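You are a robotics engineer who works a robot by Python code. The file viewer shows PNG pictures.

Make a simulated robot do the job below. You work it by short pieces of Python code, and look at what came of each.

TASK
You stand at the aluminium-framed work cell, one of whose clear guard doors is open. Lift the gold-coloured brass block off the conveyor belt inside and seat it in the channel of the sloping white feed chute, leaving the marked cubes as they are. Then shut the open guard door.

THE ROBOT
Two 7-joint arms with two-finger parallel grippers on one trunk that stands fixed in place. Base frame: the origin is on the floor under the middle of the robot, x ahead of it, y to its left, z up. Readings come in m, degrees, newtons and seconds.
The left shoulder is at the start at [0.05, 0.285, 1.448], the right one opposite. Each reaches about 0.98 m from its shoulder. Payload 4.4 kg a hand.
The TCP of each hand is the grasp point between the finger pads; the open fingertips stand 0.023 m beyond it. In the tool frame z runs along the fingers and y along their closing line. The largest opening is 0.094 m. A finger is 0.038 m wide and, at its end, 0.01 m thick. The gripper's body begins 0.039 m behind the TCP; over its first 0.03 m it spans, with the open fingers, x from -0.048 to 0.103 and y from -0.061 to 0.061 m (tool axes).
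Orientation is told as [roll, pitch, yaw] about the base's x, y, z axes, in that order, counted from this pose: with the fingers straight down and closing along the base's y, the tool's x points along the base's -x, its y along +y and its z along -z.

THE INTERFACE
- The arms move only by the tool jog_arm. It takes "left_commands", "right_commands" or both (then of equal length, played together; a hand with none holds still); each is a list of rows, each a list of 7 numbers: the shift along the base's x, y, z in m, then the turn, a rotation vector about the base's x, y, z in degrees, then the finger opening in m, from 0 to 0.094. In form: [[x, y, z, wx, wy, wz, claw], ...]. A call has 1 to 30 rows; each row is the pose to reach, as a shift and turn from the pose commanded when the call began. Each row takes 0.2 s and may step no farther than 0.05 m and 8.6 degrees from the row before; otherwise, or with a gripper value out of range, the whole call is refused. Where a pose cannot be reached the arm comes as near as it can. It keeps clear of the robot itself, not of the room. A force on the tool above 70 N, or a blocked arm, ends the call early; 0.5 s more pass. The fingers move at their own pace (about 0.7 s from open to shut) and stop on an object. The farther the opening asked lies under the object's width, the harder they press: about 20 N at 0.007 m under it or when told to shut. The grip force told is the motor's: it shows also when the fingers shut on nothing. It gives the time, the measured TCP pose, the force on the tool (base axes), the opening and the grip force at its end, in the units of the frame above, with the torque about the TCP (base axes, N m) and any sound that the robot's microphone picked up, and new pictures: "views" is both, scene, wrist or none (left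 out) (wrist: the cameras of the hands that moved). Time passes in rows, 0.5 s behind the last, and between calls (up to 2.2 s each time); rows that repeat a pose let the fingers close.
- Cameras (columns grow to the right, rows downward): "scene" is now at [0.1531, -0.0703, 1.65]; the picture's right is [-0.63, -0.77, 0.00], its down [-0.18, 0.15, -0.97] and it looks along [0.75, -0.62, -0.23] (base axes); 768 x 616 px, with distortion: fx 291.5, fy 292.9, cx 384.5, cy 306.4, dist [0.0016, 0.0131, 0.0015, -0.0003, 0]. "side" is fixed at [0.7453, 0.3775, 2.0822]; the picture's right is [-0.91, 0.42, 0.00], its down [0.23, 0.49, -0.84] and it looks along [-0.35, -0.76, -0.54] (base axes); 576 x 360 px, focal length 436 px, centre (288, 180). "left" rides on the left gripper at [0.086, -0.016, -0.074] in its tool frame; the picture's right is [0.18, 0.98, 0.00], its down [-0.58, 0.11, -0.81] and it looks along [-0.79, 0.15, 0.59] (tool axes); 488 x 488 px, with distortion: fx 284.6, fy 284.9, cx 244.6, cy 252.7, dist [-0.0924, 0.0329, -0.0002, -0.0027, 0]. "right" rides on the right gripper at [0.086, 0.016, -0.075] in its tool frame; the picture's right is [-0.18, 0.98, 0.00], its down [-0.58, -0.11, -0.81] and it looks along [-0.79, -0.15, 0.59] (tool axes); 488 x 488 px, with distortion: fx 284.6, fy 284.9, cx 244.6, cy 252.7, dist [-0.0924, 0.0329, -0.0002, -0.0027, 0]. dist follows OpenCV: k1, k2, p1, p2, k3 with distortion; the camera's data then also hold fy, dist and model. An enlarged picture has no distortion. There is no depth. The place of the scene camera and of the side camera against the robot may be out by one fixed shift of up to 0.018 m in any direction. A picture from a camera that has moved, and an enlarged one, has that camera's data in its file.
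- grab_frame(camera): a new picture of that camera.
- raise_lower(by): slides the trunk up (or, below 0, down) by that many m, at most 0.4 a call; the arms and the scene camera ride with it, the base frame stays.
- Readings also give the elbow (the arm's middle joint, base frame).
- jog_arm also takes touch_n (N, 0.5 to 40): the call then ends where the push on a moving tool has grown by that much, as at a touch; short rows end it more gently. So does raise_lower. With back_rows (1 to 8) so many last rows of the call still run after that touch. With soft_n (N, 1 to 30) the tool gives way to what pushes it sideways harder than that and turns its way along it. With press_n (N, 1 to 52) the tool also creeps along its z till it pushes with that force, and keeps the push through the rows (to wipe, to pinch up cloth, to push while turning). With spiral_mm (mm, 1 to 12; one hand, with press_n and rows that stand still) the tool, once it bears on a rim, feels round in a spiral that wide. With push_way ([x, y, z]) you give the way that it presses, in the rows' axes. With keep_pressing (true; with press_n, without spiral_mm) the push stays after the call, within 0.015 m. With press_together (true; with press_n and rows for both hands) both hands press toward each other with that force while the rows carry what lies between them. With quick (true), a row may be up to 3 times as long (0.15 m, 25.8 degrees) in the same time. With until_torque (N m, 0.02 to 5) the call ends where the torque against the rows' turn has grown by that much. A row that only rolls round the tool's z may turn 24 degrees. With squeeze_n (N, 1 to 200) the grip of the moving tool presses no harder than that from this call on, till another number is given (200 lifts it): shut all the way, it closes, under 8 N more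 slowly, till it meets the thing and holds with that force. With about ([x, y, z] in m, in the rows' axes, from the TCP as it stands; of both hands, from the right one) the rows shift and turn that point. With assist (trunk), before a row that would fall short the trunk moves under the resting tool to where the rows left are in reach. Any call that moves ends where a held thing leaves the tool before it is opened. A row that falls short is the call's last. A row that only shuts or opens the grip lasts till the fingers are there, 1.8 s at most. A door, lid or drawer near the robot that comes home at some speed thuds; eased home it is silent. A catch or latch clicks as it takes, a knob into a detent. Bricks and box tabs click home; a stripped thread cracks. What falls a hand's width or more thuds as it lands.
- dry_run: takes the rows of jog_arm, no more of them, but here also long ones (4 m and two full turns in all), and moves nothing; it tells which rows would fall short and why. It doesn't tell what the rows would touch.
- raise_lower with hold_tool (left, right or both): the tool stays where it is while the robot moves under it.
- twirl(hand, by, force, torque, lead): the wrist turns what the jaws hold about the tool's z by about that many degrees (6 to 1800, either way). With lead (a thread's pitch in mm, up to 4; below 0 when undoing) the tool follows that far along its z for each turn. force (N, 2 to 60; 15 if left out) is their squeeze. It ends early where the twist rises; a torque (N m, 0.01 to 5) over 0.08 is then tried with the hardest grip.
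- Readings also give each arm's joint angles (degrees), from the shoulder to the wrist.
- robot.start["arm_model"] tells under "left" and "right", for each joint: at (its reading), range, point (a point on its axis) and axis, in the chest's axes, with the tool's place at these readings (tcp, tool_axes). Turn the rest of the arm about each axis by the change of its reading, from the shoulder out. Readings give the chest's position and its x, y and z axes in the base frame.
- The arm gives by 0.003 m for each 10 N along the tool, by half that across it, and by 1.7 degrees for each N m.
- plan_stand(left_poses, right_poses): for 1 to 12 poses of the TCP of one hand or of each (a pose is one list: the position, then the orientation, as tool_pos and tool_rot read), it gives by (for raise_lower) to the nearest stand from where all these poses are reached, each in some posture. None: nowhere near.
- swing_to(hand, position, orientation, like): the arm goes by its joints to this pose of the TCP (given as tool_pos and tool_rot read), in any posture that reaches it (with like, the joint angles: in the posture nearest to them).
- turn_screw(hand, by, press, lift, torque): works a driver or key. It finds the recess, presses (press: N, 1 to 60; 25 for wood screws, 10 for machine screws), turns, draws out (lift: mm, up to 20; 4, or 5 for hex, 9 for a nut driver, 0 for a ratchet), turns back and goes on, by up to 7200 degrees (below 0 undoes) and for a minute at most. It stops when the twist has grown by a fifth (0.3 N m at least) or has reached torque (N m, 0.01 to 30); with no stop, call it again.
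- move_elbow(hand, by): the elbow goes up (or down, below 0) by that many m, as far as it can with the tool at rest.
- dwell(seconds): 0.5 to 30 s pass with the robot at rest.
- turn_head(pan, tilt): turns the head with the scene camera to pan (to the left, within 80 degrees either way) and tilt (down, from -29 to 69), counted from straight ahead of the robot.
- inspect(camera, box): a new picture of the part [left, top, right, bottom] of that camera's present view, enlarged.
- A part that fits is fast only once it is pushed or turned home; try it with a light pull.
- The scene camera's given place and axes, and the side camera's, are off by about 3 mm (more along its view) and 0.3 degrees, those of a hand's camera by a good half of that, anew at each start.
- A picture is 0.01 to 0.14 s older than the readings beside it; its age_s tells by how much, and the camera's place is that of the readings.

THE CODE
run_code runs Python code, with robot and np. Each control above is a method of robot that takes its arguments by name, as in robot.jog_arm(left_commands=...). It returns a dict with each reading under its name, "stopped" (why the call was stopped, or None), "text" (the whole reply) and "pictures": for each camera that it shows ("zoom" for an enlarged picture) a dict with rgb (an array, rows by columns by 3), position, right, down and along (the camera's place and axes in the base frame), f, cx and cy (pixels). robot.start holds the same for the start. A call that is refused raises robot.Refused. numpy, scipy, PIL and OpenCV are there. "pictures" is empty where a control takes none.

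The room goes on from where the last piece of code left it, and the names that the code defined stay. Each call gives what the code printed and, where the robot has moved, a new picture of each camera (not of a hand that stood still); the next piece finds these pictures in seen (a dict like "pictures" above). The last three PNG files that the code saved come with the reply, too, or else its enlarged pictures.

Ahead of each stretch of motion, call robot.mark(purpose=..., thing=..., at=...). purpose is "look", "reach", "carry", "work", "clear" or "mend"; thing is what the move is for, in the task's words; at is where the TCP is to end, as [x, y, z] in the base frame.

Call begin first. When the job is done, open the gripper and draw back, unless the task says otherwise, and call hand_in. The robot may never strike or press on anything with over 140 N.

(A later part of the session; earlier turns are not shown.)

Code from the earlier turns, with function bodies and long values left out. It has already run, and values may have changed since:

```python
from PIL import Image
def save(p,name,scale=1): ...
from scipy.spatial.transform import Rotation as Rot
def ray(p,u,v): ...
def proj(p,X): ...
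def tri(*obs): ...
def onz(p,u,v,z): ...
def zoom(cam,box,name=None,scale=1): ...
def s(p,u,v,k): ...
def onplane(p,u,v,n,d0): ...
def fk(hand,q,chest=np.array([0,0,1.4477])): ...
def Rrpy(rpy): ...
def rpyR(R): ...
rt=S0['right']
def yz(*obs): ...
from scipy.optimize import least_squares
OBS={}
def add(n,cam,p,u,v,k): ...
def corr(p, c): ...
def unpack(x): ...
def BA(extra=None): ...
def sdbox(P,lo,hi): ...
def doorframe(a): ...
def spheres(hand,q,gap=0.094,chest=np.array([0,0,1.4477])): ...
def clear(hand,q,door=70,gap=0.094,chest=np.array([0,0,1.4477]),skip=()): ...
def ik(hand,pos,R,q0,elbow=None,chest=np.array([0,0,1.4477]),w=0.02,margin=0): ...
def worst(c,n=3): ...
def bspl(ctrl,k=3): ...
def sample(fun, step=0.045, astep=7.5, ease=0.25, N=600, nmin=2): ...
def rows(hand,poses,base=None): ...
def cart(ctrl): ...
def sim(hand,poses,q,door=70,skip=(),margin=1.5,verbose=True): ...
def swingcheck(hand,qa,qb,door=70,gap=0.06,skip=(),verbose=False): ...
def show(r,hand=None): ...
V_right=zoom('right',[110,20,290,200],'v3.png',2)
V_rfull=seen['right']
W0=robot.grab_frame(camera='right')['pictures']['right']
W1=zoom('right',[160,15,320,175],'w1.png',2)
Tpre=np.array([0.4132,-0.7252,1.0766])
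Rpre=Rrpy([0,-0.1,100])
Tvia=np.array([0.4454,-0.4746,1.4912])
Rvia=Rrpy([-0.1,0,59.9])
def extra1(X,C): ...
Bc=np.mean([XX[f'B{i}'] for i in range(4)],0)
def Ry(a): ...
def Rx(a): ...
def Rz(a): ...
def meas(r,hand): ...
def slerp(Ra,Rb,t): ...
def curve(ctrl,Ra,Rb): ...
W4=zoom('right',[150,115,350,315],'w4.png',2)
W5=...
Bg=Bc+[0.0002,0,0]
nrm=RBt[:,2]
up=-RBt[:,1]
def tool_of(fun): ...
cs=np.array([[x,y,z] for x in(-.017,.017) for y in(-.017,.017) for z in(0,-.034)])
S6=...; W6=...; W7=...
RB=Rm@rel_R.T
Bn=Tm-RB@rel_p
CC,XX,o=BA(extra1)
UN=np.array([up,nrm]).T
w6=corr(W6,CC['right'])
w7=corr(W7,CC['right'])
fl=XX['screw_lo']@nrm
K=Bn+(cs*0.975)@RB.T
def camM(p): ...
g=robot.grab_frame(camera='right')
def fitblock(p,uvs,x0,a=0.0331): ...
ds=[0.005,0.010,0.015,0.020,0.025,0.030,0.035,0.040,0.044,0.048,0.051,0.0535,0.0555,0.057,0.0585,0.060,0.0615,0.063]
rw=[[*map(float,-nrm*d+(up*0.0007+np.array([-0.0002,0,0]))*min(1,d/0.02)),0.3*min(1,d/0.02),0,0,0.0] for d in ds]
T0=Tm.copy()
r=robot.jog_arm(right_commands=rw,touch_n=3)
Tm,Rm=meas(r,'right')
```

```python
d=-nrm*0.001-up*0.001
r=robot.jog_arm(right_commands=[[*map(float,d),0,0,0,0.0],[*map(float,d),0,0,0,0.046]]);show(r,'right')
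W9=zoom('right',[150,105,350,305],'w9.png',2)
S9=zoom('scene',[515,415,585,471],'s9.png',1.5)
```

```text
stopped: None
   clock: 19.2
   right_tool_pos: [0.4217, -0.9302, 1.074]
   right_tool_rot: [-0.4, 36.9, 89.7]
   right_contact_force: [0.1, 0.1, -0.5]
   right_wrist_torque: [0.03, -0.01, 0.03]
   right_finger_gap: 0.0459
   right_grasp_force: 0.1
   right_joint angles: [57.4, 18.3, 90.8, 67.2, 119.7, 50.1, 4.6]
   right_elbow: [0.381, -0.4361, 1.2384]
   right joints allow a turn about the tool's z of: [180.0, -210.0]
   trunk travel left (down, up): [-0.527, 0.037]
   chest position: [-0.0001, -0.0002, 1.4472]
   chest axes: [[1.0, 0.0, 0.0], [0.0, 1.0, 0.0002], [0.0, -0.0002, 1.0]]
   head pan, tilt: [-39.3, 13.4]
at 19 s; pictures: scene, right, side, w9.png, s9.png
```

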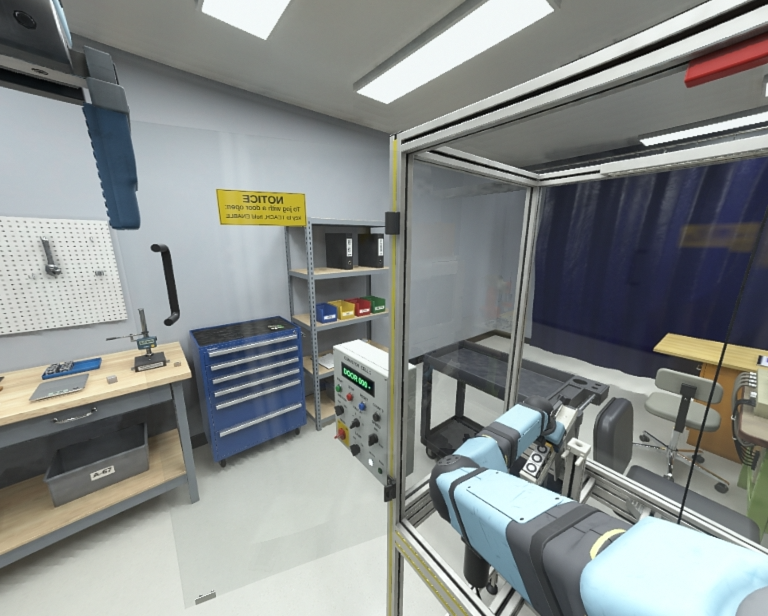

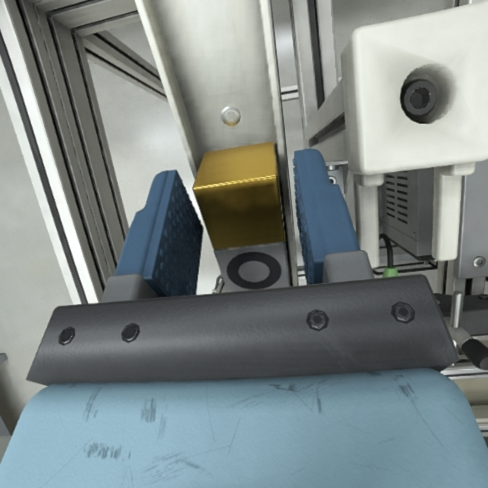

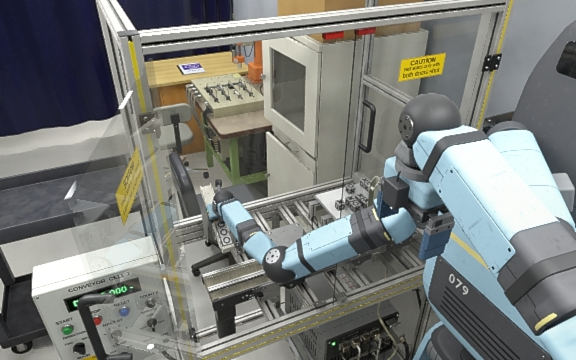

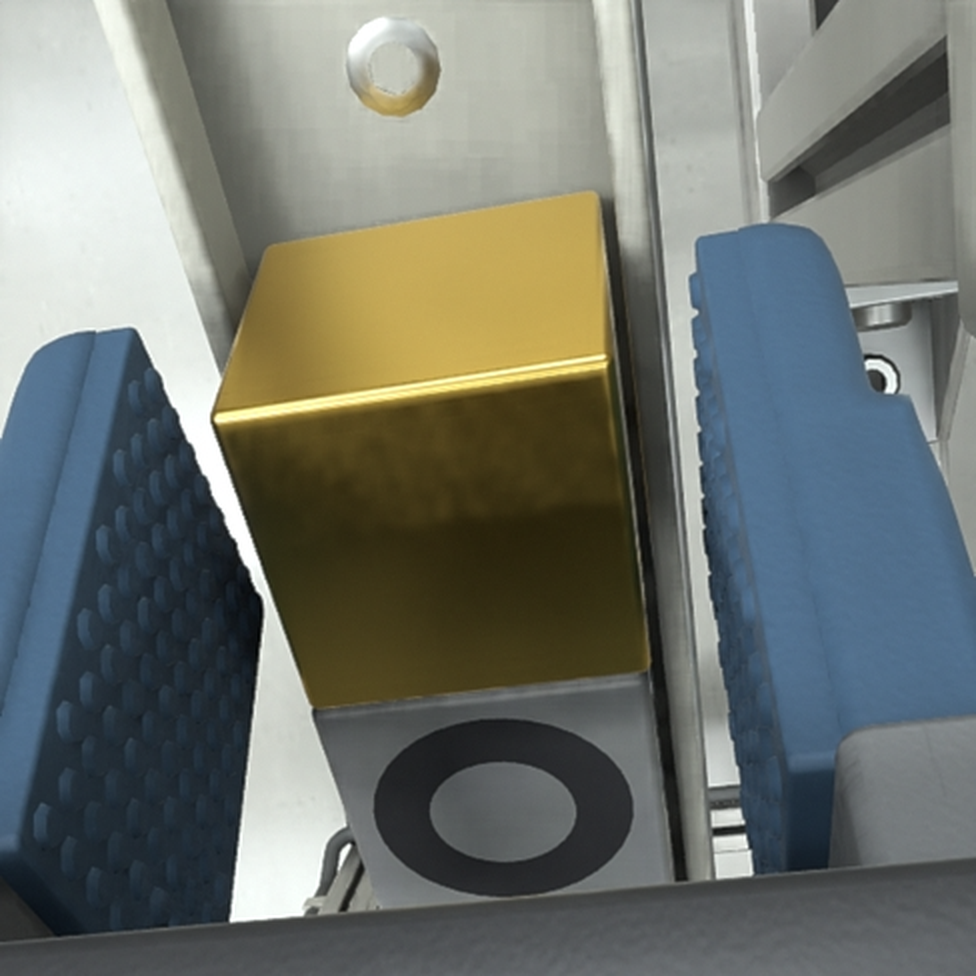

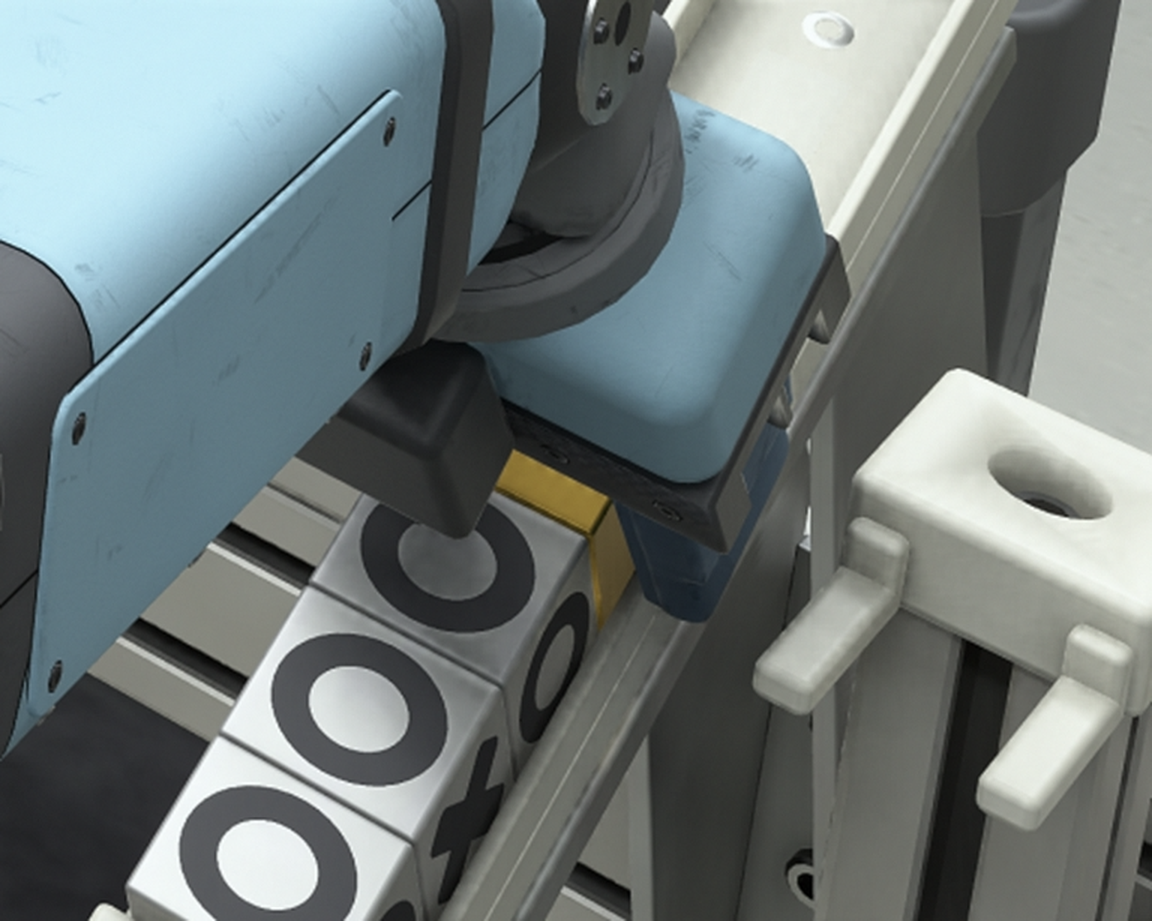

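```python
for n in ('hb','ht','nTL','nTR','dcorner','sb1','sb2','hlo'): print(n,XX[n])
H=np.array([0.635,-0.514,0]);A0=69.8
t_,n_=doorframe(A0)
for n in ('hb','ht','nTL','nTR','dcorner','sb1','sb2','hlo'): print(n,round((XX[n]-H)@t_,4),round((XX[n]-H)@n_,4))
def doordist(hand,q,a,gap=0.0,nofinger=False):
    S,lab=spheres(hand,q,gap);t,n=doorframe(a);L=np.stack([(S[:,:3]-H)@t,(S[:,:3]-H)@n,S[:,2]],1)
    d=np.minimum(sdbox(L,[0,-0.017,0.86],[0.49,-0.010,1.82]),sdbox(L,[0.432,-0.01,1.49],[0.452,0.04,1.64]))-S[:,3]
    if nofinger: d[np.array(lab)=='finger']=9
    return round(float(d.min()),3),lab[d.argmin()]
Tm,Rm=meas(r,'right');qR=np.array(r['right_joint angles'])
qpark=np.array([-18,0,0,58,95,35,0.]);o_=fk('right',qpark);print(o_[0],rpyR(o_[1]),'\n',o_[1],o_[2][[3,5]])
def rcurve(ctrl,Rs):
    # ctrl rows x,y,z,gap; Rs: an orientation for each control point
    mid=Rs[len(Rs)//2];B=bspl(ctrl);BR=bspl([Rot.from_matrix(R@mid.T).as_rotvec() for R in Rs])
    return lambda u:(B(u)[:3],Rot.from_rotvec(BR(u)).as_matrix()@mid,B(u)[3])
Rpark=o_[1];Tpark=o_[0]
f=rcurve([[*Tm,0.046],[*(Tm+nrm*0.06),0.046],[0.425,-0.76,1.15,0.046],[0.43,-0.52,1.10,0.02],[0.40,-0.37,0.98,0.0],[0.33,-0.36,0.78,0.0],[*Tpark,0.0]],[Rm,Rm,slerp(Rm,Rpark,.1),slerp(Rm,Rpark,.4),slerp(Rm,Rpark,.7),slerp(Rm,Rpark,.9),Rpark])
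pth=sample(f,step=0.045);print(len(pth))
Q=sim('right',pth,qR)
print(min((doordist('right',Q[-1],a),a) for a in range(70,181,2)))
print(robot.dry_run(right_commands=rows('right',pth,(Tm,Rm)))['text'])
save(V_rfull,'vr.png',2)
```

```text
hb [ 0.7748 -0.0938  1.5017]
ht [ 0.7752 -0.0939  1.6307]
nTL [ 0.7417 -0.188   1.7302]
nTR [ 0.6904 -0.3282  1.7299]
dcorner [ 0.7858 -0.048   0.8666]
sb1 [ 0.7826 -0.0765  0.8762]
sb2 [ 0.7752 -0.0975  0.8759]
hlo [ 0.6365 -0.5126  1.0085]
hb 0.4426 -0.0139
ht 0.4427 -0.0134
nTL 0.3428 -0.0124
nTR 0.1935 -0.0121
dcorner 0.4894 -0.0194
sb1 0.4615 -0.0126
sb2 0.4393 -0.0122
hlo 0.0018 0.0009
[ 0.26   -0.3777  0.616 ] [  44.1519  -23.1789 -117.4201] 
 [[ 0.4233  0.7631  0.4883]
 [ 0.816  -0.087  -0.5715]
 [-0.3936  0.6403 -0.6596]] [[-0.0608 -0.2849  1.0421]
 [ 0.1809 -0.285   0.7228]]
27
1 [ 0.422 -0.923  1.087] [ 58.  17.  90.  70. 120.  51.   3.] 0.0 0.0 [ 0.39 -0.43  1.24] [('post', (0.015, 'finger')), ('chandle', (0.109, 'upper'))]
2 [ 0.422 -0.903  1.107] [ 59.  14.  89.  76. 120.  53.  -0.] 0.0 0.0 [ 0.4  -0.4   1.24] [('post', (0.019, 'finger')), ('chandle', (0.112, 'upper'))]
3 [ 0.423 -0.864  1.126] [ 60.   8.  87.  84. 121.  55.  -6.] 0.0 0.0 [ 0.41 -0.36  1.24] [('post', (0.05, 'finger')), ('chandle', (0.117, 'upper'))]
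4 [ 0.424 -0.821  1.135] [ 59.   2.  86.  92. 123.  56. -11.] 0.0 0.0 [ 0.41 -0.32  1.23] [('post', (0.083, 'finger')), ('chandle', (0.122, 'upper'))]
5 [ 0.425 -0.777  1.137] [ 57.  -4.  84.  98. 124.  56. -16.] 0.0 0.0 [ 0.4  -0.27  1.22] [('post', (0.118, 'finger')), ('chandle', (0.122, 'upper'))]
6 [ 0.425 -0.733  1.135] [ 55. -11.  82. 104. 125.  56. -21.] 0.0 0.0 [ 0.39 -0.23  1.21] [('chandle', (0.122, 'upper')), ('conv', (0.137, 'finger'))]
7 [ 0.426 -0.69   1.13 ] [ 52. -17.  80. 109. 126.  55. -25.] 0.0 0.0 [ 0.37 -0.18  1.2 ] [('chandle', (0.122, 'upper')), ('conv', (0.132, 'finger'))]
8 [ 0.427 -0.65   1.124] [ 45. -21.  74. 112. 127.  56. -27.] 0.0 0.0 [ 0.33 -0.15  1.17] [('chandle', (0.122, 'upper')), ('conv', (0.124, 'finger'))]
9 [ 0.427 -0.613  1.115] [ 29. -21.  58. 115. 130.  64. -21.] 0.0 0.0 [ 0.25 -0.15  1.11] [('chandle', (0.122, 'upper')), ('conv', (0.123, 'finger'))]
10 [ 0.426 -0.578  1.105] [ 20. -21.  48. 117. 130.  67. -20.] 0.0 0.0 [ 0.2  -0.14  1.08] [('chandle', (0.122, 'upper')), ('conv', (0.129, 'finger'))]
11 [ 0.425 -0.545  1.093] [ 12. -21.  40. 119. 130.  68. -20.] 0.0 0.0 [ 0.15 -0.14  1.06] [('chandle', (0.122, 'upper')), ('door', (0.125, 'cam'))]
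12 [ 0.423 -0.514  1.079] [  6. -21.  34. 120. 130.  68. -20.] 0.0 0.0 [ 0.11 -0.14  1.06] [('chandle', (0.122, 'upper')), ('door', (0.127, 'cam'))]
13 [ 0.419 -0.486  1.063] [  1. -21.  28. 120. 129.  67. -21.] 0.0 0.0 [ 0.07 -0.14  1.05] [('chandle', (0.122, 'upper')), ('door', (0.139, 'cam'))]
14 [ 0.415 -0.461  1.044] [ -4. -21.  24. 119. 128.  66. -23.] 0.0 0.0 [ 0.04 -0.14  1.05] [('chandle', (0.122, 'upper')), ('base', (0.142, 'finger'))]
15 [ 0.41  -0.438  1.023] [ -8. -21.  20. 118. 126.  63. -24.] 0.0 0.0 [ 0.01 -0.14  1.06] [('chandle', (0.122, 'upper')), ('base', (0.134, 'finger'))]
16 [ 0.403 -0.418  0.999] [-12. -21.  17. 117. 125.  61. -26.] 0.0 0.0 [-0.01 -0.14  1.06] [('chandle', (0.122, 'upper')), ('base', (0.128, 'finger'))]
17 [ 0.394 -0.401  0.97 ] [-15. -20.  15. 114. 124.  58. -28.] 0.0 0.0 [-0.04 -0.14  1.06] [('chandle', (0.122, 'upper')), ('base', (0.123, 'finger'))]
18 [ 0.383 -0.388  0.937] [-18. -19.  13. 111. 123.  54. -29.] 0.0 0.0 [-0.06 -0.15  1.06] [('base', (0.118, 'finger')), ('chandle', (0.122, 'upper'))]
19 [ 0.371 -0.378  0.9  ] [-21. -17.  11. 107. 122.  51. -29.] 0.0 0.0 [-0.07 -0.17  1.06] [('base', (0.119, 'finger')), ('chandle', (0.122, 'upper'))]
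20 [ 0.357 -0.371  0.859] [-23. -15.  10. 102. 120.  47. -29.] 0.0 0.0 [-0.09 -0.18  1.06] [('chandle', (0.122, 'upper')), ('base', (0.125, 'finger'))]
21 [ 0.342 -0.368  0.818] [-24. -13.   9.  97. 118.  44. -27.] 0.0 0.0 [-0.1  -0.19  1.06] [('chandle', (0.122, 'upper')), ('base', (0.128, 'finger'))]
22 [ 0.326 -0.367  0.777] [-24. -11.   8.  91. 115.  41. -25.] 0.0 0.0 [-0.1  -0.21  1.06] [('chandle', (0.122, 'upper')), ('base', (0.129, 'finger'))]
23 [ 0.31  -0.368  0.737] [-24.  -9.   8.  84. 111.  38. -21.] 0.0 0.0 [-0.1  -0.23  1.06] [('chandle', (0.122, 'upper')), ('base', (0.128, 'finger'))]
24 [ 0.294 -0.37   0.696] [-23.  -6.   6.  77. 106.  36. -16.] 0.0 0.0 [-0.09 -0.24  1.05] [('chandle', (0.122, 'upper')), ('base', (0.126, 'finger'))]
25 [ 0.277 -0.374  0.656] [-21.  -3.   4.  68. 100.  35.  -9.] 0.0 0.0 [-0.08 -0.26  1.05] [('chandle', (0.122, 'upper')), ('base', (0.123, 'finger'))]
26 [ 0.266 -0.376  0.629] [-19.  -1.   2.  62.  96.  34.  -3.] 0.0 0.0 [-0.07 -0.28  1.04] [('base', (0.121, 'finger')), ('chandle', (0.122, 'upper'))]
27 [ 0.26  -0.378  0.616] [-18.  -1.   1.  58.  94.  34.  -0.] 0.0 0.0 [-0.06 -0.28  1.04] [('base', (0.119, 'finger')), ('chandle', (0.122, 'upper'))]
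((0.043, 'fore'), 154)
every row is in reach
at 19 s; pictures: scene, side, vr.png
```

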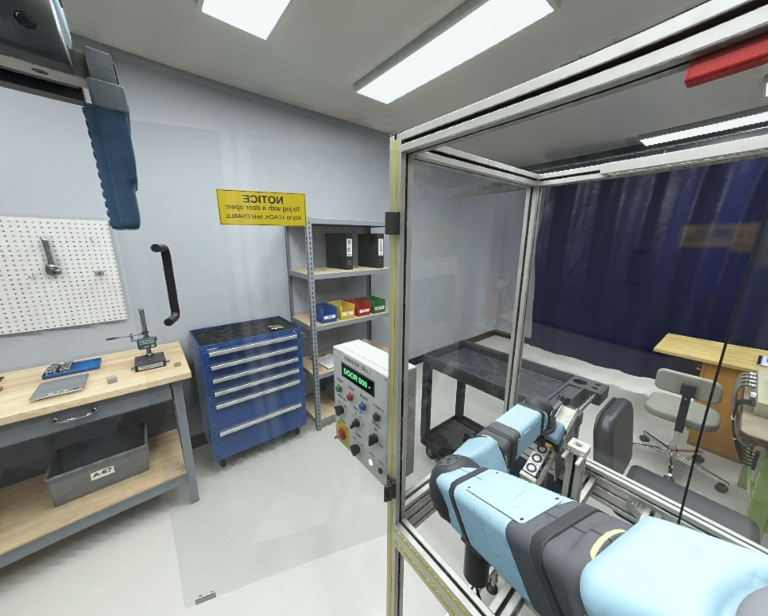

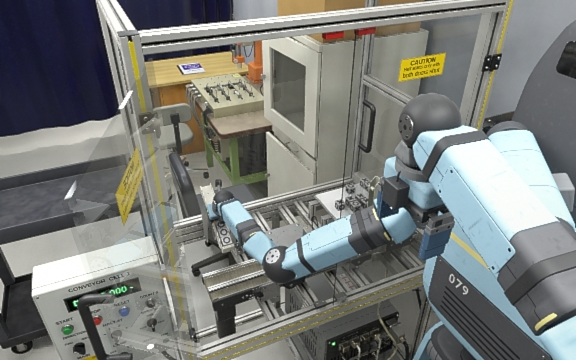

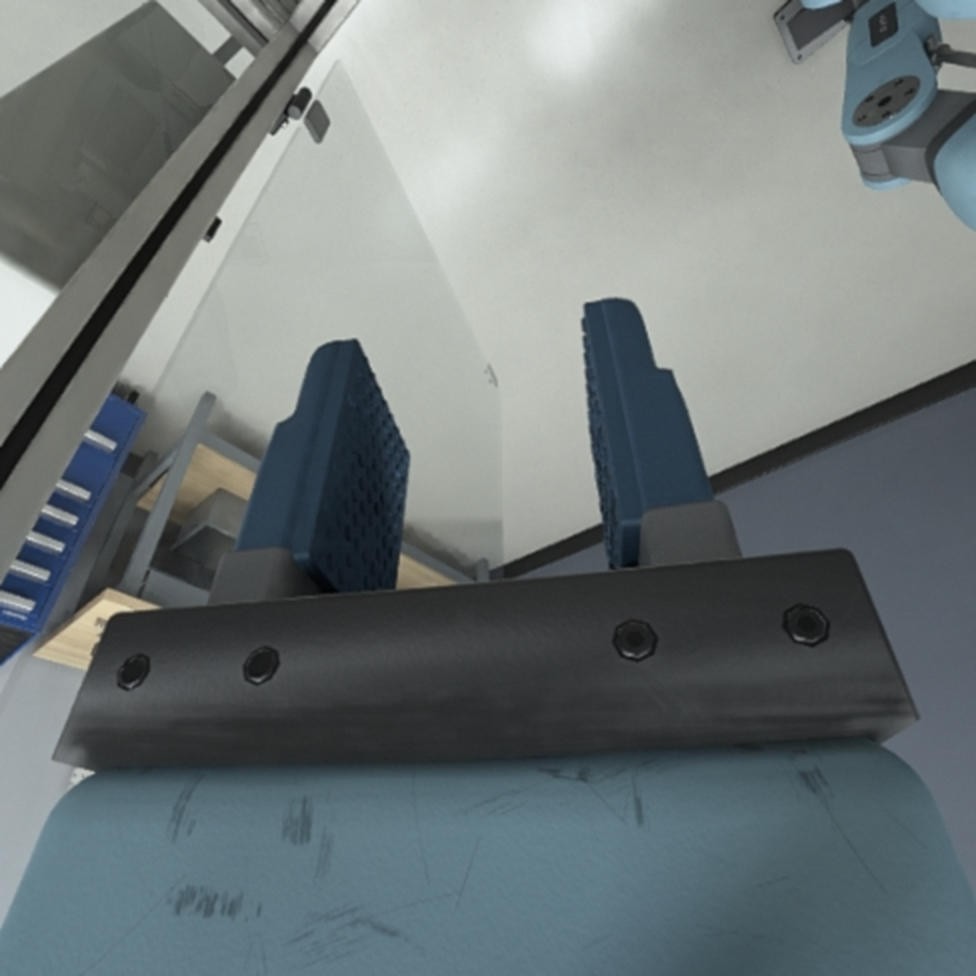

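```python
import time
res=[];t0=time.time()
for yv,zv,pit in ((-0.70,1.16,37),(-0.66,1.16,15),(-0.62,1.14,0),(-0.60,1.14,0),(-0.60,1.20,0),(-0.64,1.22,15)):
    Rv=Rrpy([0,pit,90])
    f=rcurve([[*Tm,0.046],[*(Tm+nrm*0.06),0.046],[0.425,-0.78,zv,0.03],[0.425,yv,zv,0.0]],[Rm,Rm,slerp(Rm,Rv,.4),Rv])
    pv=sample(f,step=0.04,N=100);qv=sim('right',pv,qR,verbose=False)[-1]
    print((yv,zv,pit),qv.round(0),fk('right',qv)[2][3])
    for qp in ([-20,0,0,60,95,35,0],[-20,-3,-10,60,110,35,-10],[-22,0,-15,64,125,30,-20],[-22,0,-15,66,150,30,-40],[-25,0,-20,72,150,35,-40],[-25,0,-20,72,110,35,-10]):
        qp=np.array(qp,float)
        print('    ',qp,swingcheck('right',qv,qp,gap=0.0),min((doordist('right',qp,a),a) for a in range(120,181,3)),fk('right',qp)[0])
print(time.time()-t0)
```

```text
(-0.7, 1.16, 37) [ 63. -14.  86. 108. 117.  58.  -2.] [ 0.418  -0.2032  1.2614]
     [-20.   0.   0.  60.  95.  35.   0.] ((-0.047, 'base', 'finger', np.float64(0.73)), np.float64(0.181)) ((0.052, 'fore'), 156) [ 0.2459 -0.3777  0.6201]
     [-20.  -3. -10.  60. 110.  35. -10.] ((-0.033, 'door', 'cam', np.float64(0.55)), np.float64(0.225)) ((0.068, 'upper'), 156) [ 0.2357 -0.2537  0.6027]
     [-22.   0. -15.  64. 125.  30. -20.] ((-0.034, 'side', 'cam', np.float64(0.5)), np.float64(0.243)) ((0.068, 'upper'), 156) [ 0.2241 -0.2259  0.6045]
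     [-22.   0. -15.  66. 150.  30. -40.] ((-0.035, 'side', 'cam', np.float64(0.48)), np.float64(0.256)) ((0.068, 'upper'), 156) [ 0.2162 -0.2007  0.6016]
     [-25.   0. -20.  72. 150.  35. -40.] ((-0.032, 'door', 'cam', np.float64(0.52)), np.float64(0.255)) ((0.068, 'upper'), 156) [ 0.1988 -0.1592  0.6277]
     [-25.   0. -20.  72. 110.  35. -10.] ((-0.027, 'door', 'cam', np.float64(0.52)), np.float64(0.223)) ((0.068, 'upper'), 156) [ 0.2439 -0.1925  0.6578]
(-0.66, 1.16, 15) [ 71. -12.  90. 107. 111.  77.  -5.] [ 0.4419 -0.2181  1.3106]
     [-20.   0.   0.  60.  95.  35.   0.] ((-0.052, 'base', 'finger', np.float64(0.75)), np.float64(0.176)) ((0.052, 'fore'), 156) [ 0.2459 -0.3777  0.6201]
     [-20.  -3. -10.  60. 110.  35. -10.] ((-0.037, 'side', 'cam', np.float64(0.52)), np.float64(0.217)) ((0.068, 'upper'), 156) [ 0.2357 -0.2537  0.6027]
     [-22.   0. -15.  64. 125.  30. -20.] ((-0.043, 'side', 'cam', np.float64(0.52)), np.float64(0.234)) ((0.068, 'upper'), 156) [ 0.2241 -0.2259  0.6045]
     [-22.   0. -15.  66. 150.  30. -40.] ((-0.046, 'side', 'cam', np.float64(0.5)), np.float64(0.249)) ((0.068, 'upper'), 156) [ 0.2162 -0.2007  0.6016]
     [-25.   0. -20.  72. 150.  35. -40.] ((-0.041, 'side', 'cam', np.float64(0.5)), np.float64(0.247)) ((0.068, 'upper'), 156) [ 0.1988 -0.1592  0.6277]
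     [-25.   0. -20.  72. 110.  35. -10.] ((-0.031, 'door', 'cam', np.float64(0.58)), np.float64(0.213)) ((0.068, 'upper'), 156) [ 0.2439 -0.1925  0.6578]
(-0.62, 1.14, 0) [ 74. -11.  95. 106. 108.  87.  -6.] [ 0.4485 -0.2213  1.3296]
     [-20.   0.   0.  60.  95.  35.   0.] ((-0.058, 'base', 'finger', np.float64(0.75)), np.float64(0.169)) ((0.052, 'fore'), 156) [ 0.2459 -0.3777  0.6201]
     [-20.  -3. -10.  60. 110.  35. -10.] ((-0.033, 'side', 'cam', np.float64(0.58)), np.float64(0.206)) ((0.068, 'upper'), 156) [ 0.2357 -0.2537  0.6027]
     [-22.   0. -15.  64. 125.  30. -20.] ((-0.039, 'side', 'cam', np.float64(0.55)), np.float64(0.222)) ((0.068, 'upper'), 156) [ 0.2241 -0.2259  0.6045]
     [-22.   0. -15.  66. 150.  30. -40.] ((-0.044, 'side', 'cam', np.float64(0.52)), np.float64(0.237)) ((0.068, 'upper'), 156) [ 0.2162 -0.2007  0.6016]
     [-25.   0. -20.  72. 150.  35. -40.] ((-0.039, 'side', 'cam', np.float64(0.52)), np.float64(0.233)) ((0.068, 'upper'), 156) [ 0.1988 -0.1592  0.6277]
     [-25.   0. -20.  72. 110.  35. -10.] ((-0.027, 'door', 'cam', np.float64(0.58)), np.float64(0.2)) ((0.068, 'upper'), 156) [ 0.2439 -0.1925  0.6578]
(-0.6, 1.14, 0) [ 74. -14.  95. 109. 108.  87.  -6.] [ 0.4453 -0.2012  1.3313]
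     [-20.   0.   0.  60.  95.  35.   0.] ((-0.054, 'base', 'finger', np.float64(0.75)), np.float64(0.172)) ((0.052, 'fore'), 156) [ 0.2459 -0.3777  0.6201]
     [-20.  -3. -10.  60. 110.  35. -10.] ((-0.033, 'door', 'cam', np.float64(0.6)), np.float64(0.207)) ((0.068, 'upper'), 156) [ 0.2357 -0.2537  0.6027]
     [-22.   0. -15.  64. 125.  30. -20.] ((-0.039, 'side', 'cam', np.float64(0.55)), np.float64(0.223)) ((0.068, 'upper'), 156) [ 0.2241 -0.2259  0.6045]
     [-22.   0. -15.  66. 150.  30. -40.] ((-0.044, 'side', 'cam', np.float64(0.52)), np.float64(0.238)) ((0.068, 'upper'), 156) [ 0.2162 -0.2007  0.6016]
     [-25.   0. -20.  72. 150.  35. -40.] ((-0.038, 'side', 'cam', np.float64(0.52)), np.float64(0.233)) ((0.068, 'upper'), 156) [ 0.1988 -0.1592  0.6277]
     [-25.   0. -20.  72. 110.  35. -10.] ((-0.032, 'door', 'cam', np.float64(0.58)), np.float64(0.2)) ((0.068, 'upper'), 156) [ 0.2439 -0.1925  0.6578]
(-0.6, 1.2, 0) [ 77. -14.  90. 111. 103.  91.  -7.] [ 0.4521 -0.2006  1.3581]
     [-20.   0.   0.  60.  95.  35.   0.] ((-0.042, 'base', 'finger', np.float64(0.75)), np.float64(0.192)) ((0.052, 'fore'), 156) [ 0.2459 -0.3777  0.6201]
     [-20.  -3. -10.  60. 110.  35. -10.] ((-0.045, 'side', 'cam', np.float64(0.52)), np.float64(0.228)) ((0.068, 'upper'), 156) [ 0.2357 -0.2537  0.6027]
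     [-22.   0. -15.  64. 125.  30. -20.] ((-0.049, 'side', 'cam', np.float64(0.52)), np.float64(0.244)) ((0.068, 'upper'), 156) [ 0.2241 -0.2259  0.6045]
     [-22.   0. -15.  66. 150.  30. -40.] ((-0.048, 'side', 'cam', np.float64(0.48)), np.float64(0.259)) ((0.068, 'upper'), 156) [ 0.2162 -0.2007  0.6016]
     [-25.   0. -20.  72. 150.  35. -40.] ((-0.048, 'side', 'cam', np.float64(0.5)), np.float64(0.254)) ((0.068, 'upper'), 156) [ 0.1988 -0.1592  0.6277]
     [-25.   0. -20.  72. 110.  35. -10.] ((-0.035, 'side', 'cam', np.float64(0.52)), np.float64(0.22)) ((0.068, 'upper'), 156) [ 0.2439 -0.1925  0.6578]
(-0.64, 1.22, 15) [ 74. -14.  85. 112. 105.  81.  -6.] [ 0.447  -0.2002  1.3381]
     [-20.   0.   0.  60.  95.  35.   0.] ((-0.037, 'base', 'finger', np.float64(0.75)), np.float64(0.197)) ((0.052, 'fore'), 156) [ 0.2459 -0.3777  0.6201]
     [-20.  -3. -10.  60. 110.  35. -10.] ((-0.049, 'side', 'cam', np.float64(0.5)), np.float64(0.238)) ((0.068, 'upper'), 156) [ 0.2357 -0.2537  0.6027]
     [-22.   0. -15.  64. 125.  30. -20.] ((-0.048, 'side', 'cam', np.float64(0.48)), np.float64(0.255)) ((0.068, 'upper'), 156) [ 0.2241 -0.2259  0.6045]
     [-22.   0. -15.  66. 150.  30. -40.] ((-0.048, 'side', 'cam', np.float64(0.45)), np.float64(0.269)) ((0.068, 'upper'), 156) [ 0.2162 -0.2007  0.6016]
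     [-25.   0. -20.  72. 150.  35. -40.] ((-0.045, 'side', 'cam', np.float64(0.48)), np.float64(0.266)) ((0.068, 'upper'), 156) [ 0.1988 -0.1592  0.6277]
     [-25.   0. -20.  72. 110.  35. -10.] ((-0.037, 'side', 'cam', np.float64(0.5)), np.float64(0.231)) ((0.068, 'upper'), 156) [ 0.2439 -0.1925  0.6578]
3.559026002883911
at 19 s; pictures: none, as the robot has not moved
```

```python
f=rcurve([[*Tm,0.046],[*(Tm+nrm*0.055),0.046],[0.422,-0.875,1.145,0.046],[0.422,-0.83,1.155,0.046]],[Rm]*4)
plift=sample(f,step=0.035,N=100);qv=sim('right',plift,qR)[-1]
qpark=np.array([-21,-3,-3,63,100,35,-5.]);o_=fk('right',qpark);Tpark,Rpark=o_[:2];print(Tpark,rpyR(Rpark))
for qp in ([-5,-5,15,112,110,60,-10],[-15,-6,8,115,115,55,-15],[-22,-6,5,115,115,50,-15],[-28,-6,3,115,110,45,-15],[-28,-6,0,108,110,45,-15],[-32,-6,0,108,110,45,-15]):
    qp=np.array(qp,float);print(qp,swingcheck('right',qv,qp,gap=0.046),fk('right',qp)[0],fk('right',qp)[2][3])
```

```text
1 [ 0.422 -0.925  1.084] [ 58.  17.  90.  69. 120.  51.   4.] 0.0 0.0 [ 0.39 -0.43  1.24] [('post', (0.014, 'finger')), ('chandle', (0.108, 'upper'))]
2 [ 0.422 -0.913  1.103] [ 59.  16.  90.  73. 120.  53.   2.] 0.0 0.0 [ 0.39 -0.42  1.25] [('post', (0.017, 'finger')), ('chandle', (0.11, 'upper'))]
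3 [ 0.422 -0.891  1.128] [ 61.  12.  88.  79. 120.  55.  -0.] 0.0 0.0 [ 0.41 -0.39  1.25] [('post', (0.037, 'finger')), ('chandle', (0.113, 'upper'))]
4 [ 0.422 -0.862  1.145] [ 62.   8.  87.  85. 119.  57.  -2.] 0.0 0.0 [ 0.42 -0.36  1.26] [('post', (0.064, 'finger')), ('chandle', (0.117, 'upper'))]
5 [ 0.422 -0.841  1.152] [ 63.   5.  87.  89. 119.  58.  -3.] 0.0 0.0 [ 0.42 -0.34  1.26] [('post', (0.082, 'finger')), ('chandle', (0.119, 'upper'))]
6 [ 0.422 -0.83   1.155] [ 63.   4.  87.  91. 119.  58.  -3.] 0.0 0.0 [ 0.42 -0.33  1.26] [('post', (0.091, 'finger')), ('chandle', (0.119, 'upper'))]
[ 0.2506 -0.315   0.6246] [  41.1444  -19.2776 -115.011 ]
[ -5.  -5.  15. 112. 110.  60. -10.] ((0.069, 'door', 'cam', np.float64(0.82)), np.float64(0.062)) [ 0.4605 -0.5121  1.0866] [ 0.0327 -0.2535  1.0287]
[-15.  -6.   8. 115. 115.  55. -15.] ((0.075, 'door', 'cam', np.float64(0.75)), np.float64(0.067)) [ 0.4335 -0.4431  1.0355] [-0.0391 -0.2438  1.0388]
[-22.  -6.   5. 115. 115.  50. -15.] ((0.084, 'door', 'cam', np.float64(0.7)), np.float64(0.065)) [ 0.4018 -0.4119  0.9954] [-0.0881 -0.2427  1.0528]
[-28.  -6.   3. 115. 110.  45. -15.] ((0.089, 'conv', 'finger', np.float64(0.73)), np.float64(0.063)) [ 0.3695 -0.3917  0.9733] [-0.1286 -0.2421  1.0694]
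[-28.  -6.   0. 108. 110.  45. -15.] ((0.058, 'base', 'finger', np.float64(0.85)), np.float64(0.079)) [ 0.3623 -0.3589  0.9115] [-0.1285 -0.241   1.0695]
[-32.  -6.   0. 108. 110.  45. -15.] ((0.039, 'base', 'finger', np.float64(0.85)), np.float64(0.075)) [ 0.3241 -0.3589  0.891 ] [-0.1545 -0.241   1.0829]
at 19 s; pictures: none, as the robot has not moved
```

```python
qo=np.array([-27,-5,3,114,110,45,-15.]);To,Ro=fk('right',qo)[:2]
robot.mark(purpose='clear',thing='brass block; arm out of the cell and of the guard door\'s swing',at=[float(v) for v in Tpark])
r=robot.jog_arm(right_commands=rows('right',plift,(Tm,Rm)));print(r['stopped'],r['right_tool_pos'],r['right_joint angles'])
chk=swingcheck('right',np.array(r['right_joint angles']),qo,gap=0.046);print(chk)
if r['stopped'] is None and chk[0][0]>0.05:
    r=robot.swing_to(hand='right',position=[float(v) for v in To],orientation=[float(v) for v in rpyR(Ro)],like=[float(v) for v in qo]);show(r,'right')
    if r['stopped'] is None:
        Tm,Rm=meas(r,'right')
        pd=sample(rcurve([[*Tm,0.046],[*Tpark,0.004]],[Rm,Rpark]),step=0.044,N=100)
        Q=sim('right',pd,np.array(r['right_joint angles']))
        rw=rows('right',pd,(Tm,Rm));d=robot.dry_run(right_commands=rw)['text'];print(d)
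        if d.startswith('every'):
            r=robot.jog_arm(right_commands=rw);show(r)
            qR=np.array(r['right_joint angles']);print(min((doordist('right',qR,a),a) for a in range(100,181,2)))
S10=zoom('scene',[495,398,610,490],'s10.png',1.5)
D10=zoom('side',[160,180,275,255],'d10.png',2)
```

```text
None [0.4221, -0.8298, 1.1551] [63.2, 3.9, 86.9, 90.8, 118.9, 58.0, -3.0]
((0.088, 'conv', 'finger', np.float64(0.75)), np.float64(0.066))
Traceback (most recent call last):
  File "code29", line 6, in <module>
    r=robot.swing_to(hand='right',position=[float(v) for v in To],orientation=[float(v) for v in rpyR(Ro)],like=[float(v) for v in qo]);show(r,'right')
Refused: it found no way there; nothing moved
at 21 s; pictures: scene, right, side
```

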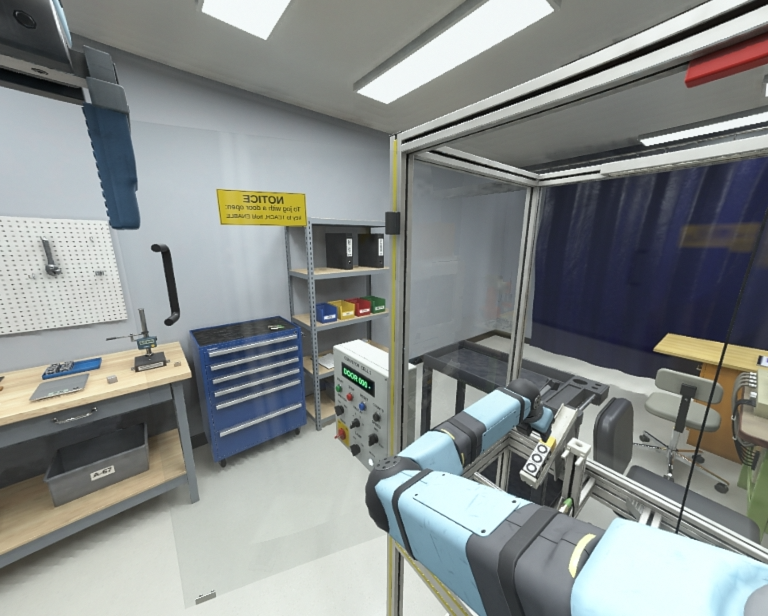

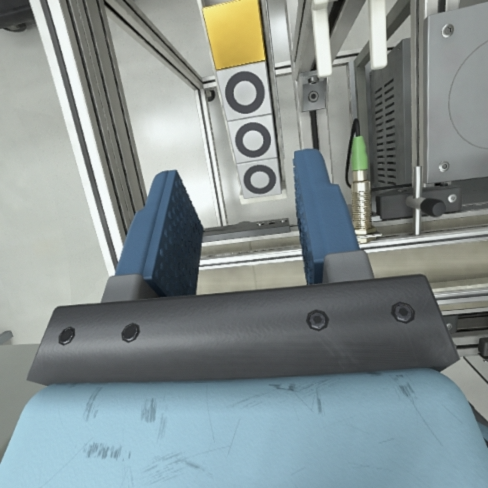

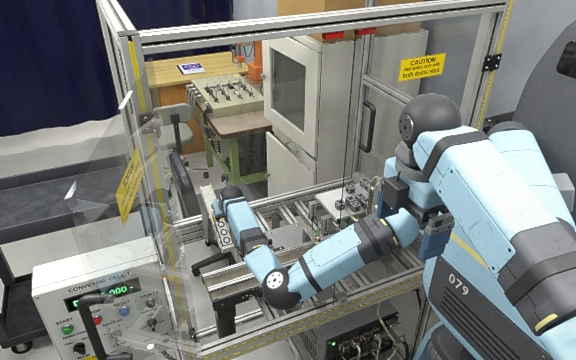

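```python
Tm,Rm=meas(r,'right');qR=np.array(r['right_joint angles'])
print(To,rpyR(Ro))
print(robot.plan_stand(right_poses=[[*map(float,To),*map(float,rpyR(Ro))]])['text'])
print(robot.plan_stand(right_poses=[[*map(float,Tpark),*map(float,rpyR(Rpark))]])['text'])
pj=[(*fk('right',qR+(qo-qR)*t)[:2],0.046) for t in np.linspace(0,1,16)[1:]]
print(robot.dry_run(right_commands=rows('right',pj,(Tm,Rm)))['text'])
for qp in ([-27,0,0,114,110,45,-15],[-27,4,-4,114,110,45,-15],[-20,4,-4,116,110,50,-15],[-10,4,-2,114,110,55,-10]):
    qp=np.array(qp,float);print(qp,swingcheck('right',qR,qp,gap=0.046),fk('right',qp)[0],fk('right',qp)[2][3])
S10=zoom('scene',[495,398,610,490],'s10.png',1.5)
D10=zoom('side',[380,200,576,360],'d10.png',2)
```

```text
[ 0.3772 -0.3958  0.9717] [  71.5139   -0.5248 -137.8972]
by: 0.0
by: None
every row is in reach
[-27.   0.   0. 114. 110.  45. -15.] ((0.081, 'door', 'cam', np.float64(0.7)), np.float64(0.08)) [ 0.3877 -0.3927  0.9784] [-0.1229 -0.2849  1.0644]
[-27.   4.  -4. 114. 110.  45. -15.] ((0.07, 'door', 'cam', np.float64(0.68)), np.float64(0.098)) [ 0.3959 -0.3748  0.9805] [-0.1226 -0.3128  1.0652]
[-20.   4.  -4. 116. 110.  50. -15.] ((0.055, 'door', 'cam', np.float64(0.7)), np.float64(0.113)) [ 0.4415 -0.384   1.0403] [-0.0747 -0.3128  1.0471]
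[-10.   4.  -2. 114. 110.  55. -10.] ((0.036, 'door', 'cam', np.float64(0.73)), np.float64(0.124)) [ 0.4961 -0.4115  1.0937] [-0.0032 -0.3135  1.0315]
at 21 s; pictures: scene, side, s10.png, d10.png
```

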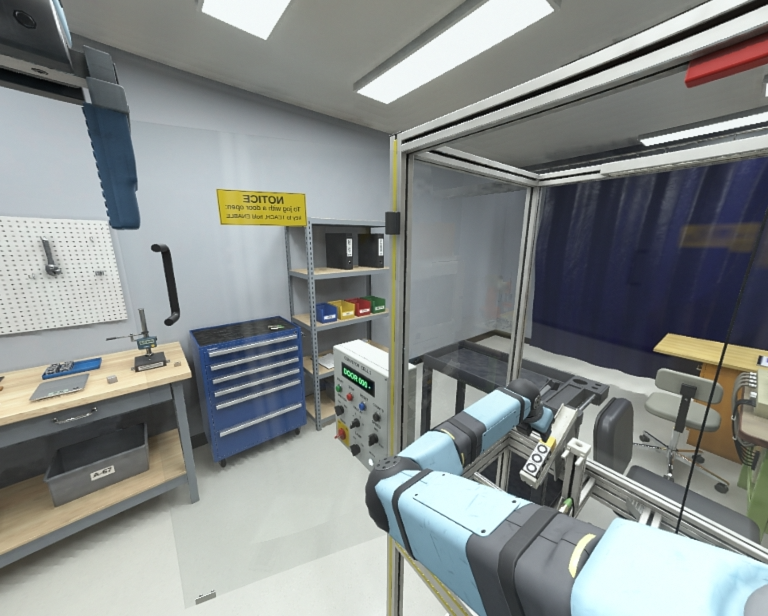

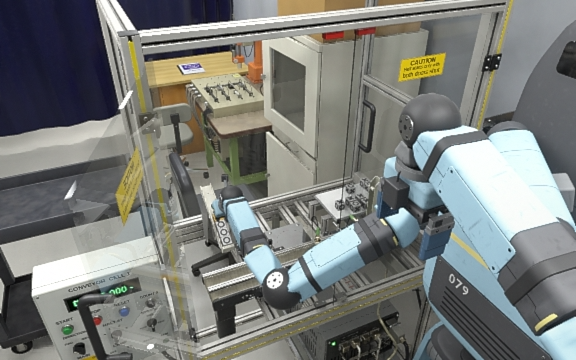

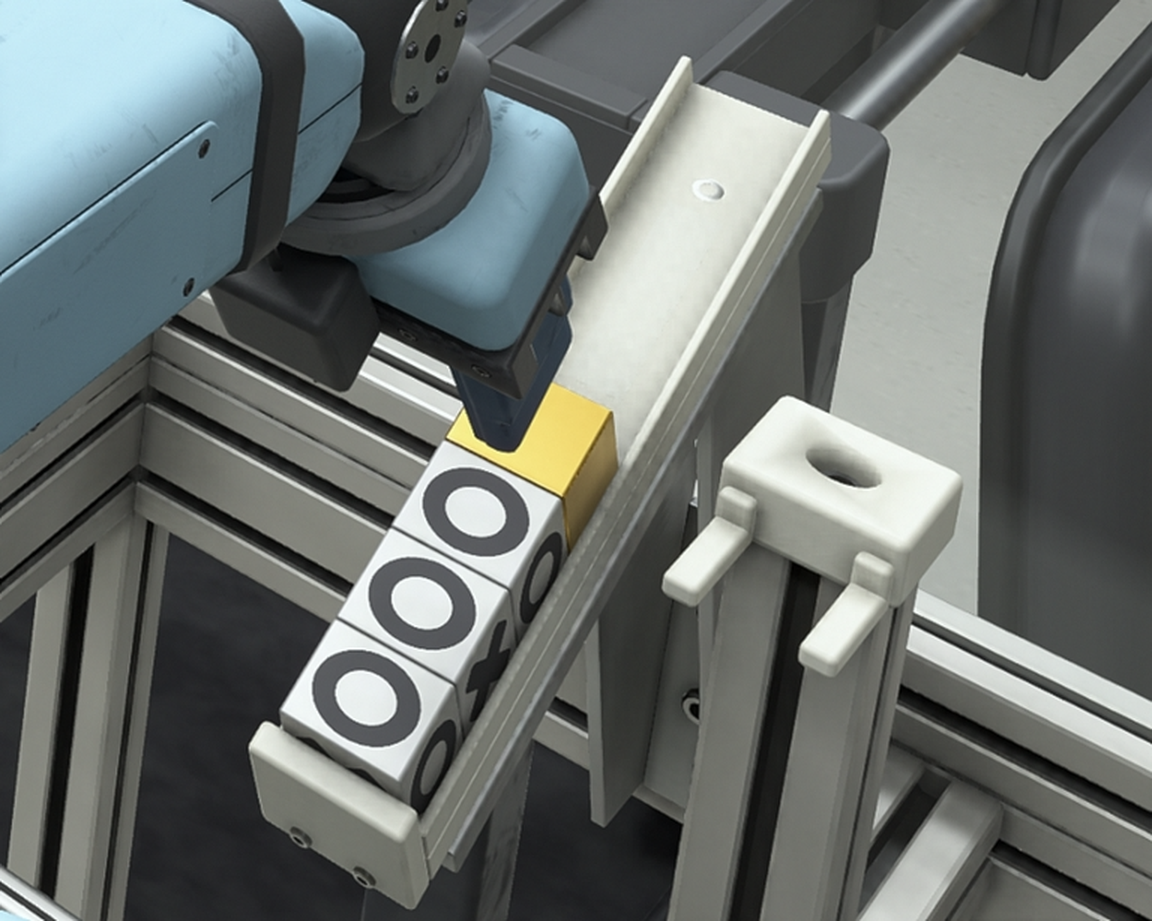

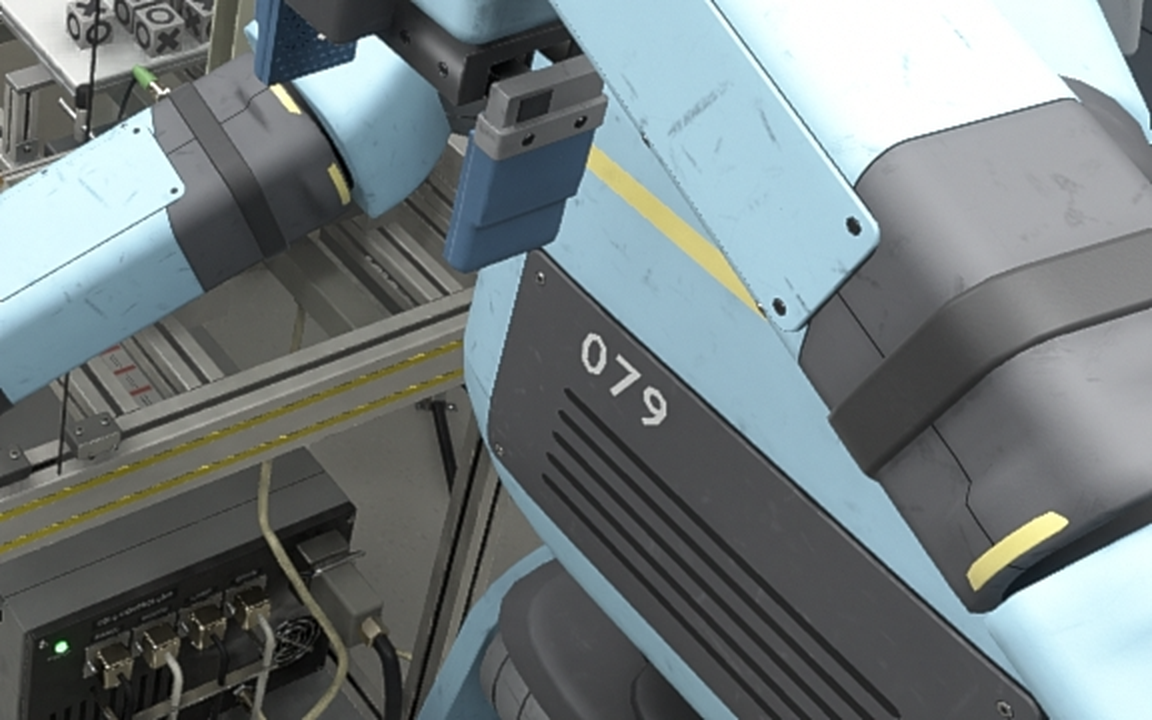

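```python
from PIL import ImageDraw
def overlay(p,Ps,name,k=2):
    im=Image.fromarray(p['rgb']).resize((p['rgb'].shape[1]*k,p['rgb'].shape[0]*k),Image.LANCZOS);dr=ImageDraw.Draw(im)
    for X in Ps:
        z=(X[:3]-p['position'])@p['along']
        if z<0.05: continue
        u,v=(proj(p,X[:3])[0]+.5)*k;rr=X[3]*p['f']/z*k
        dr.ellipse([u-rr,v-rr,u+rr,v+rr],outline='red')
    im.save(name)
Sp,_=spheres('right',qpark,0.0)
overlay(corr(seen['side'],CC['side']),Sp,'o1.png');overlay(corr(W0,CC['right']),Sp,'o2.png');overlay(corr(V_rfull,CC['right']),Sp,'o3.png')
def ps(h,T,R): return robot.plan_stand(**{h+'_poses':[[*map(float,T),*map(float,rpyR(R))]]})['text']
for q in ([-21,-3,-3,63,100,35,-5],[-18,0,0,58,95,35,0],[-25,3,0,72,100,35,-5],[-30,3,0,82,100,35,-5],[-35,3,0,92,100,35,-5],[-45,3,0,100,100,35,-5]):
    q=np.array(q,float);T_,R_=fk('right',q)[:2];print(q,T_,ps('right',T_,R_),min((doordist('right',q,a),a) for a in range(120,181,3)),worst(clear('right',q,gap=0),1))
```

```text
[-21.  -3.  -3.  63. 100.  35.  -5.] [ 0.2506 -0.315   0.6246] by: None ((0.061, 'fore'), 150) [('chandle', (0.122, 'upper'))]
[-18.   0.   0.  58.  95.  35.   0.] [ 0.26   -0.3777  0.616 ] by: -0.1 ((0.043, 'fore'), 153) [('base', (0.119, 'finger'))]
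[-25.   3.   0.  72. 100.  35.  -5.] [ 0.2578 -0.4088  0.6741] by: -0.1 ((0.024, 'fore'), 156) [('base', (0.088, 'finger'))]
[-30.   3.   0.  82. 100.  35.  -5.] [ 0.2575 -0.4042  0.7224] by: 0.0 ((0.006, 'fore'), 156) [('base', (0.093, 'finger'))]
[-35.   3.   0.  92. 100.  35.  -5.] [ 0.2555 -0.3993  0.7762] by: 0.0 ((-0.027, 'wrist'), 156) [('base', (0.098, 'finger'))]
[-45.   3.   0. 100. 100.  35.  -5.] [ 0.1864 -0.3954  0.8052] by: 0.0 ((-0.023, 'body'), 159) [('base', (0.102, 'finger'))]
at 21 s; pictures: scene, side, o1.png, o2.png, o3.png
```

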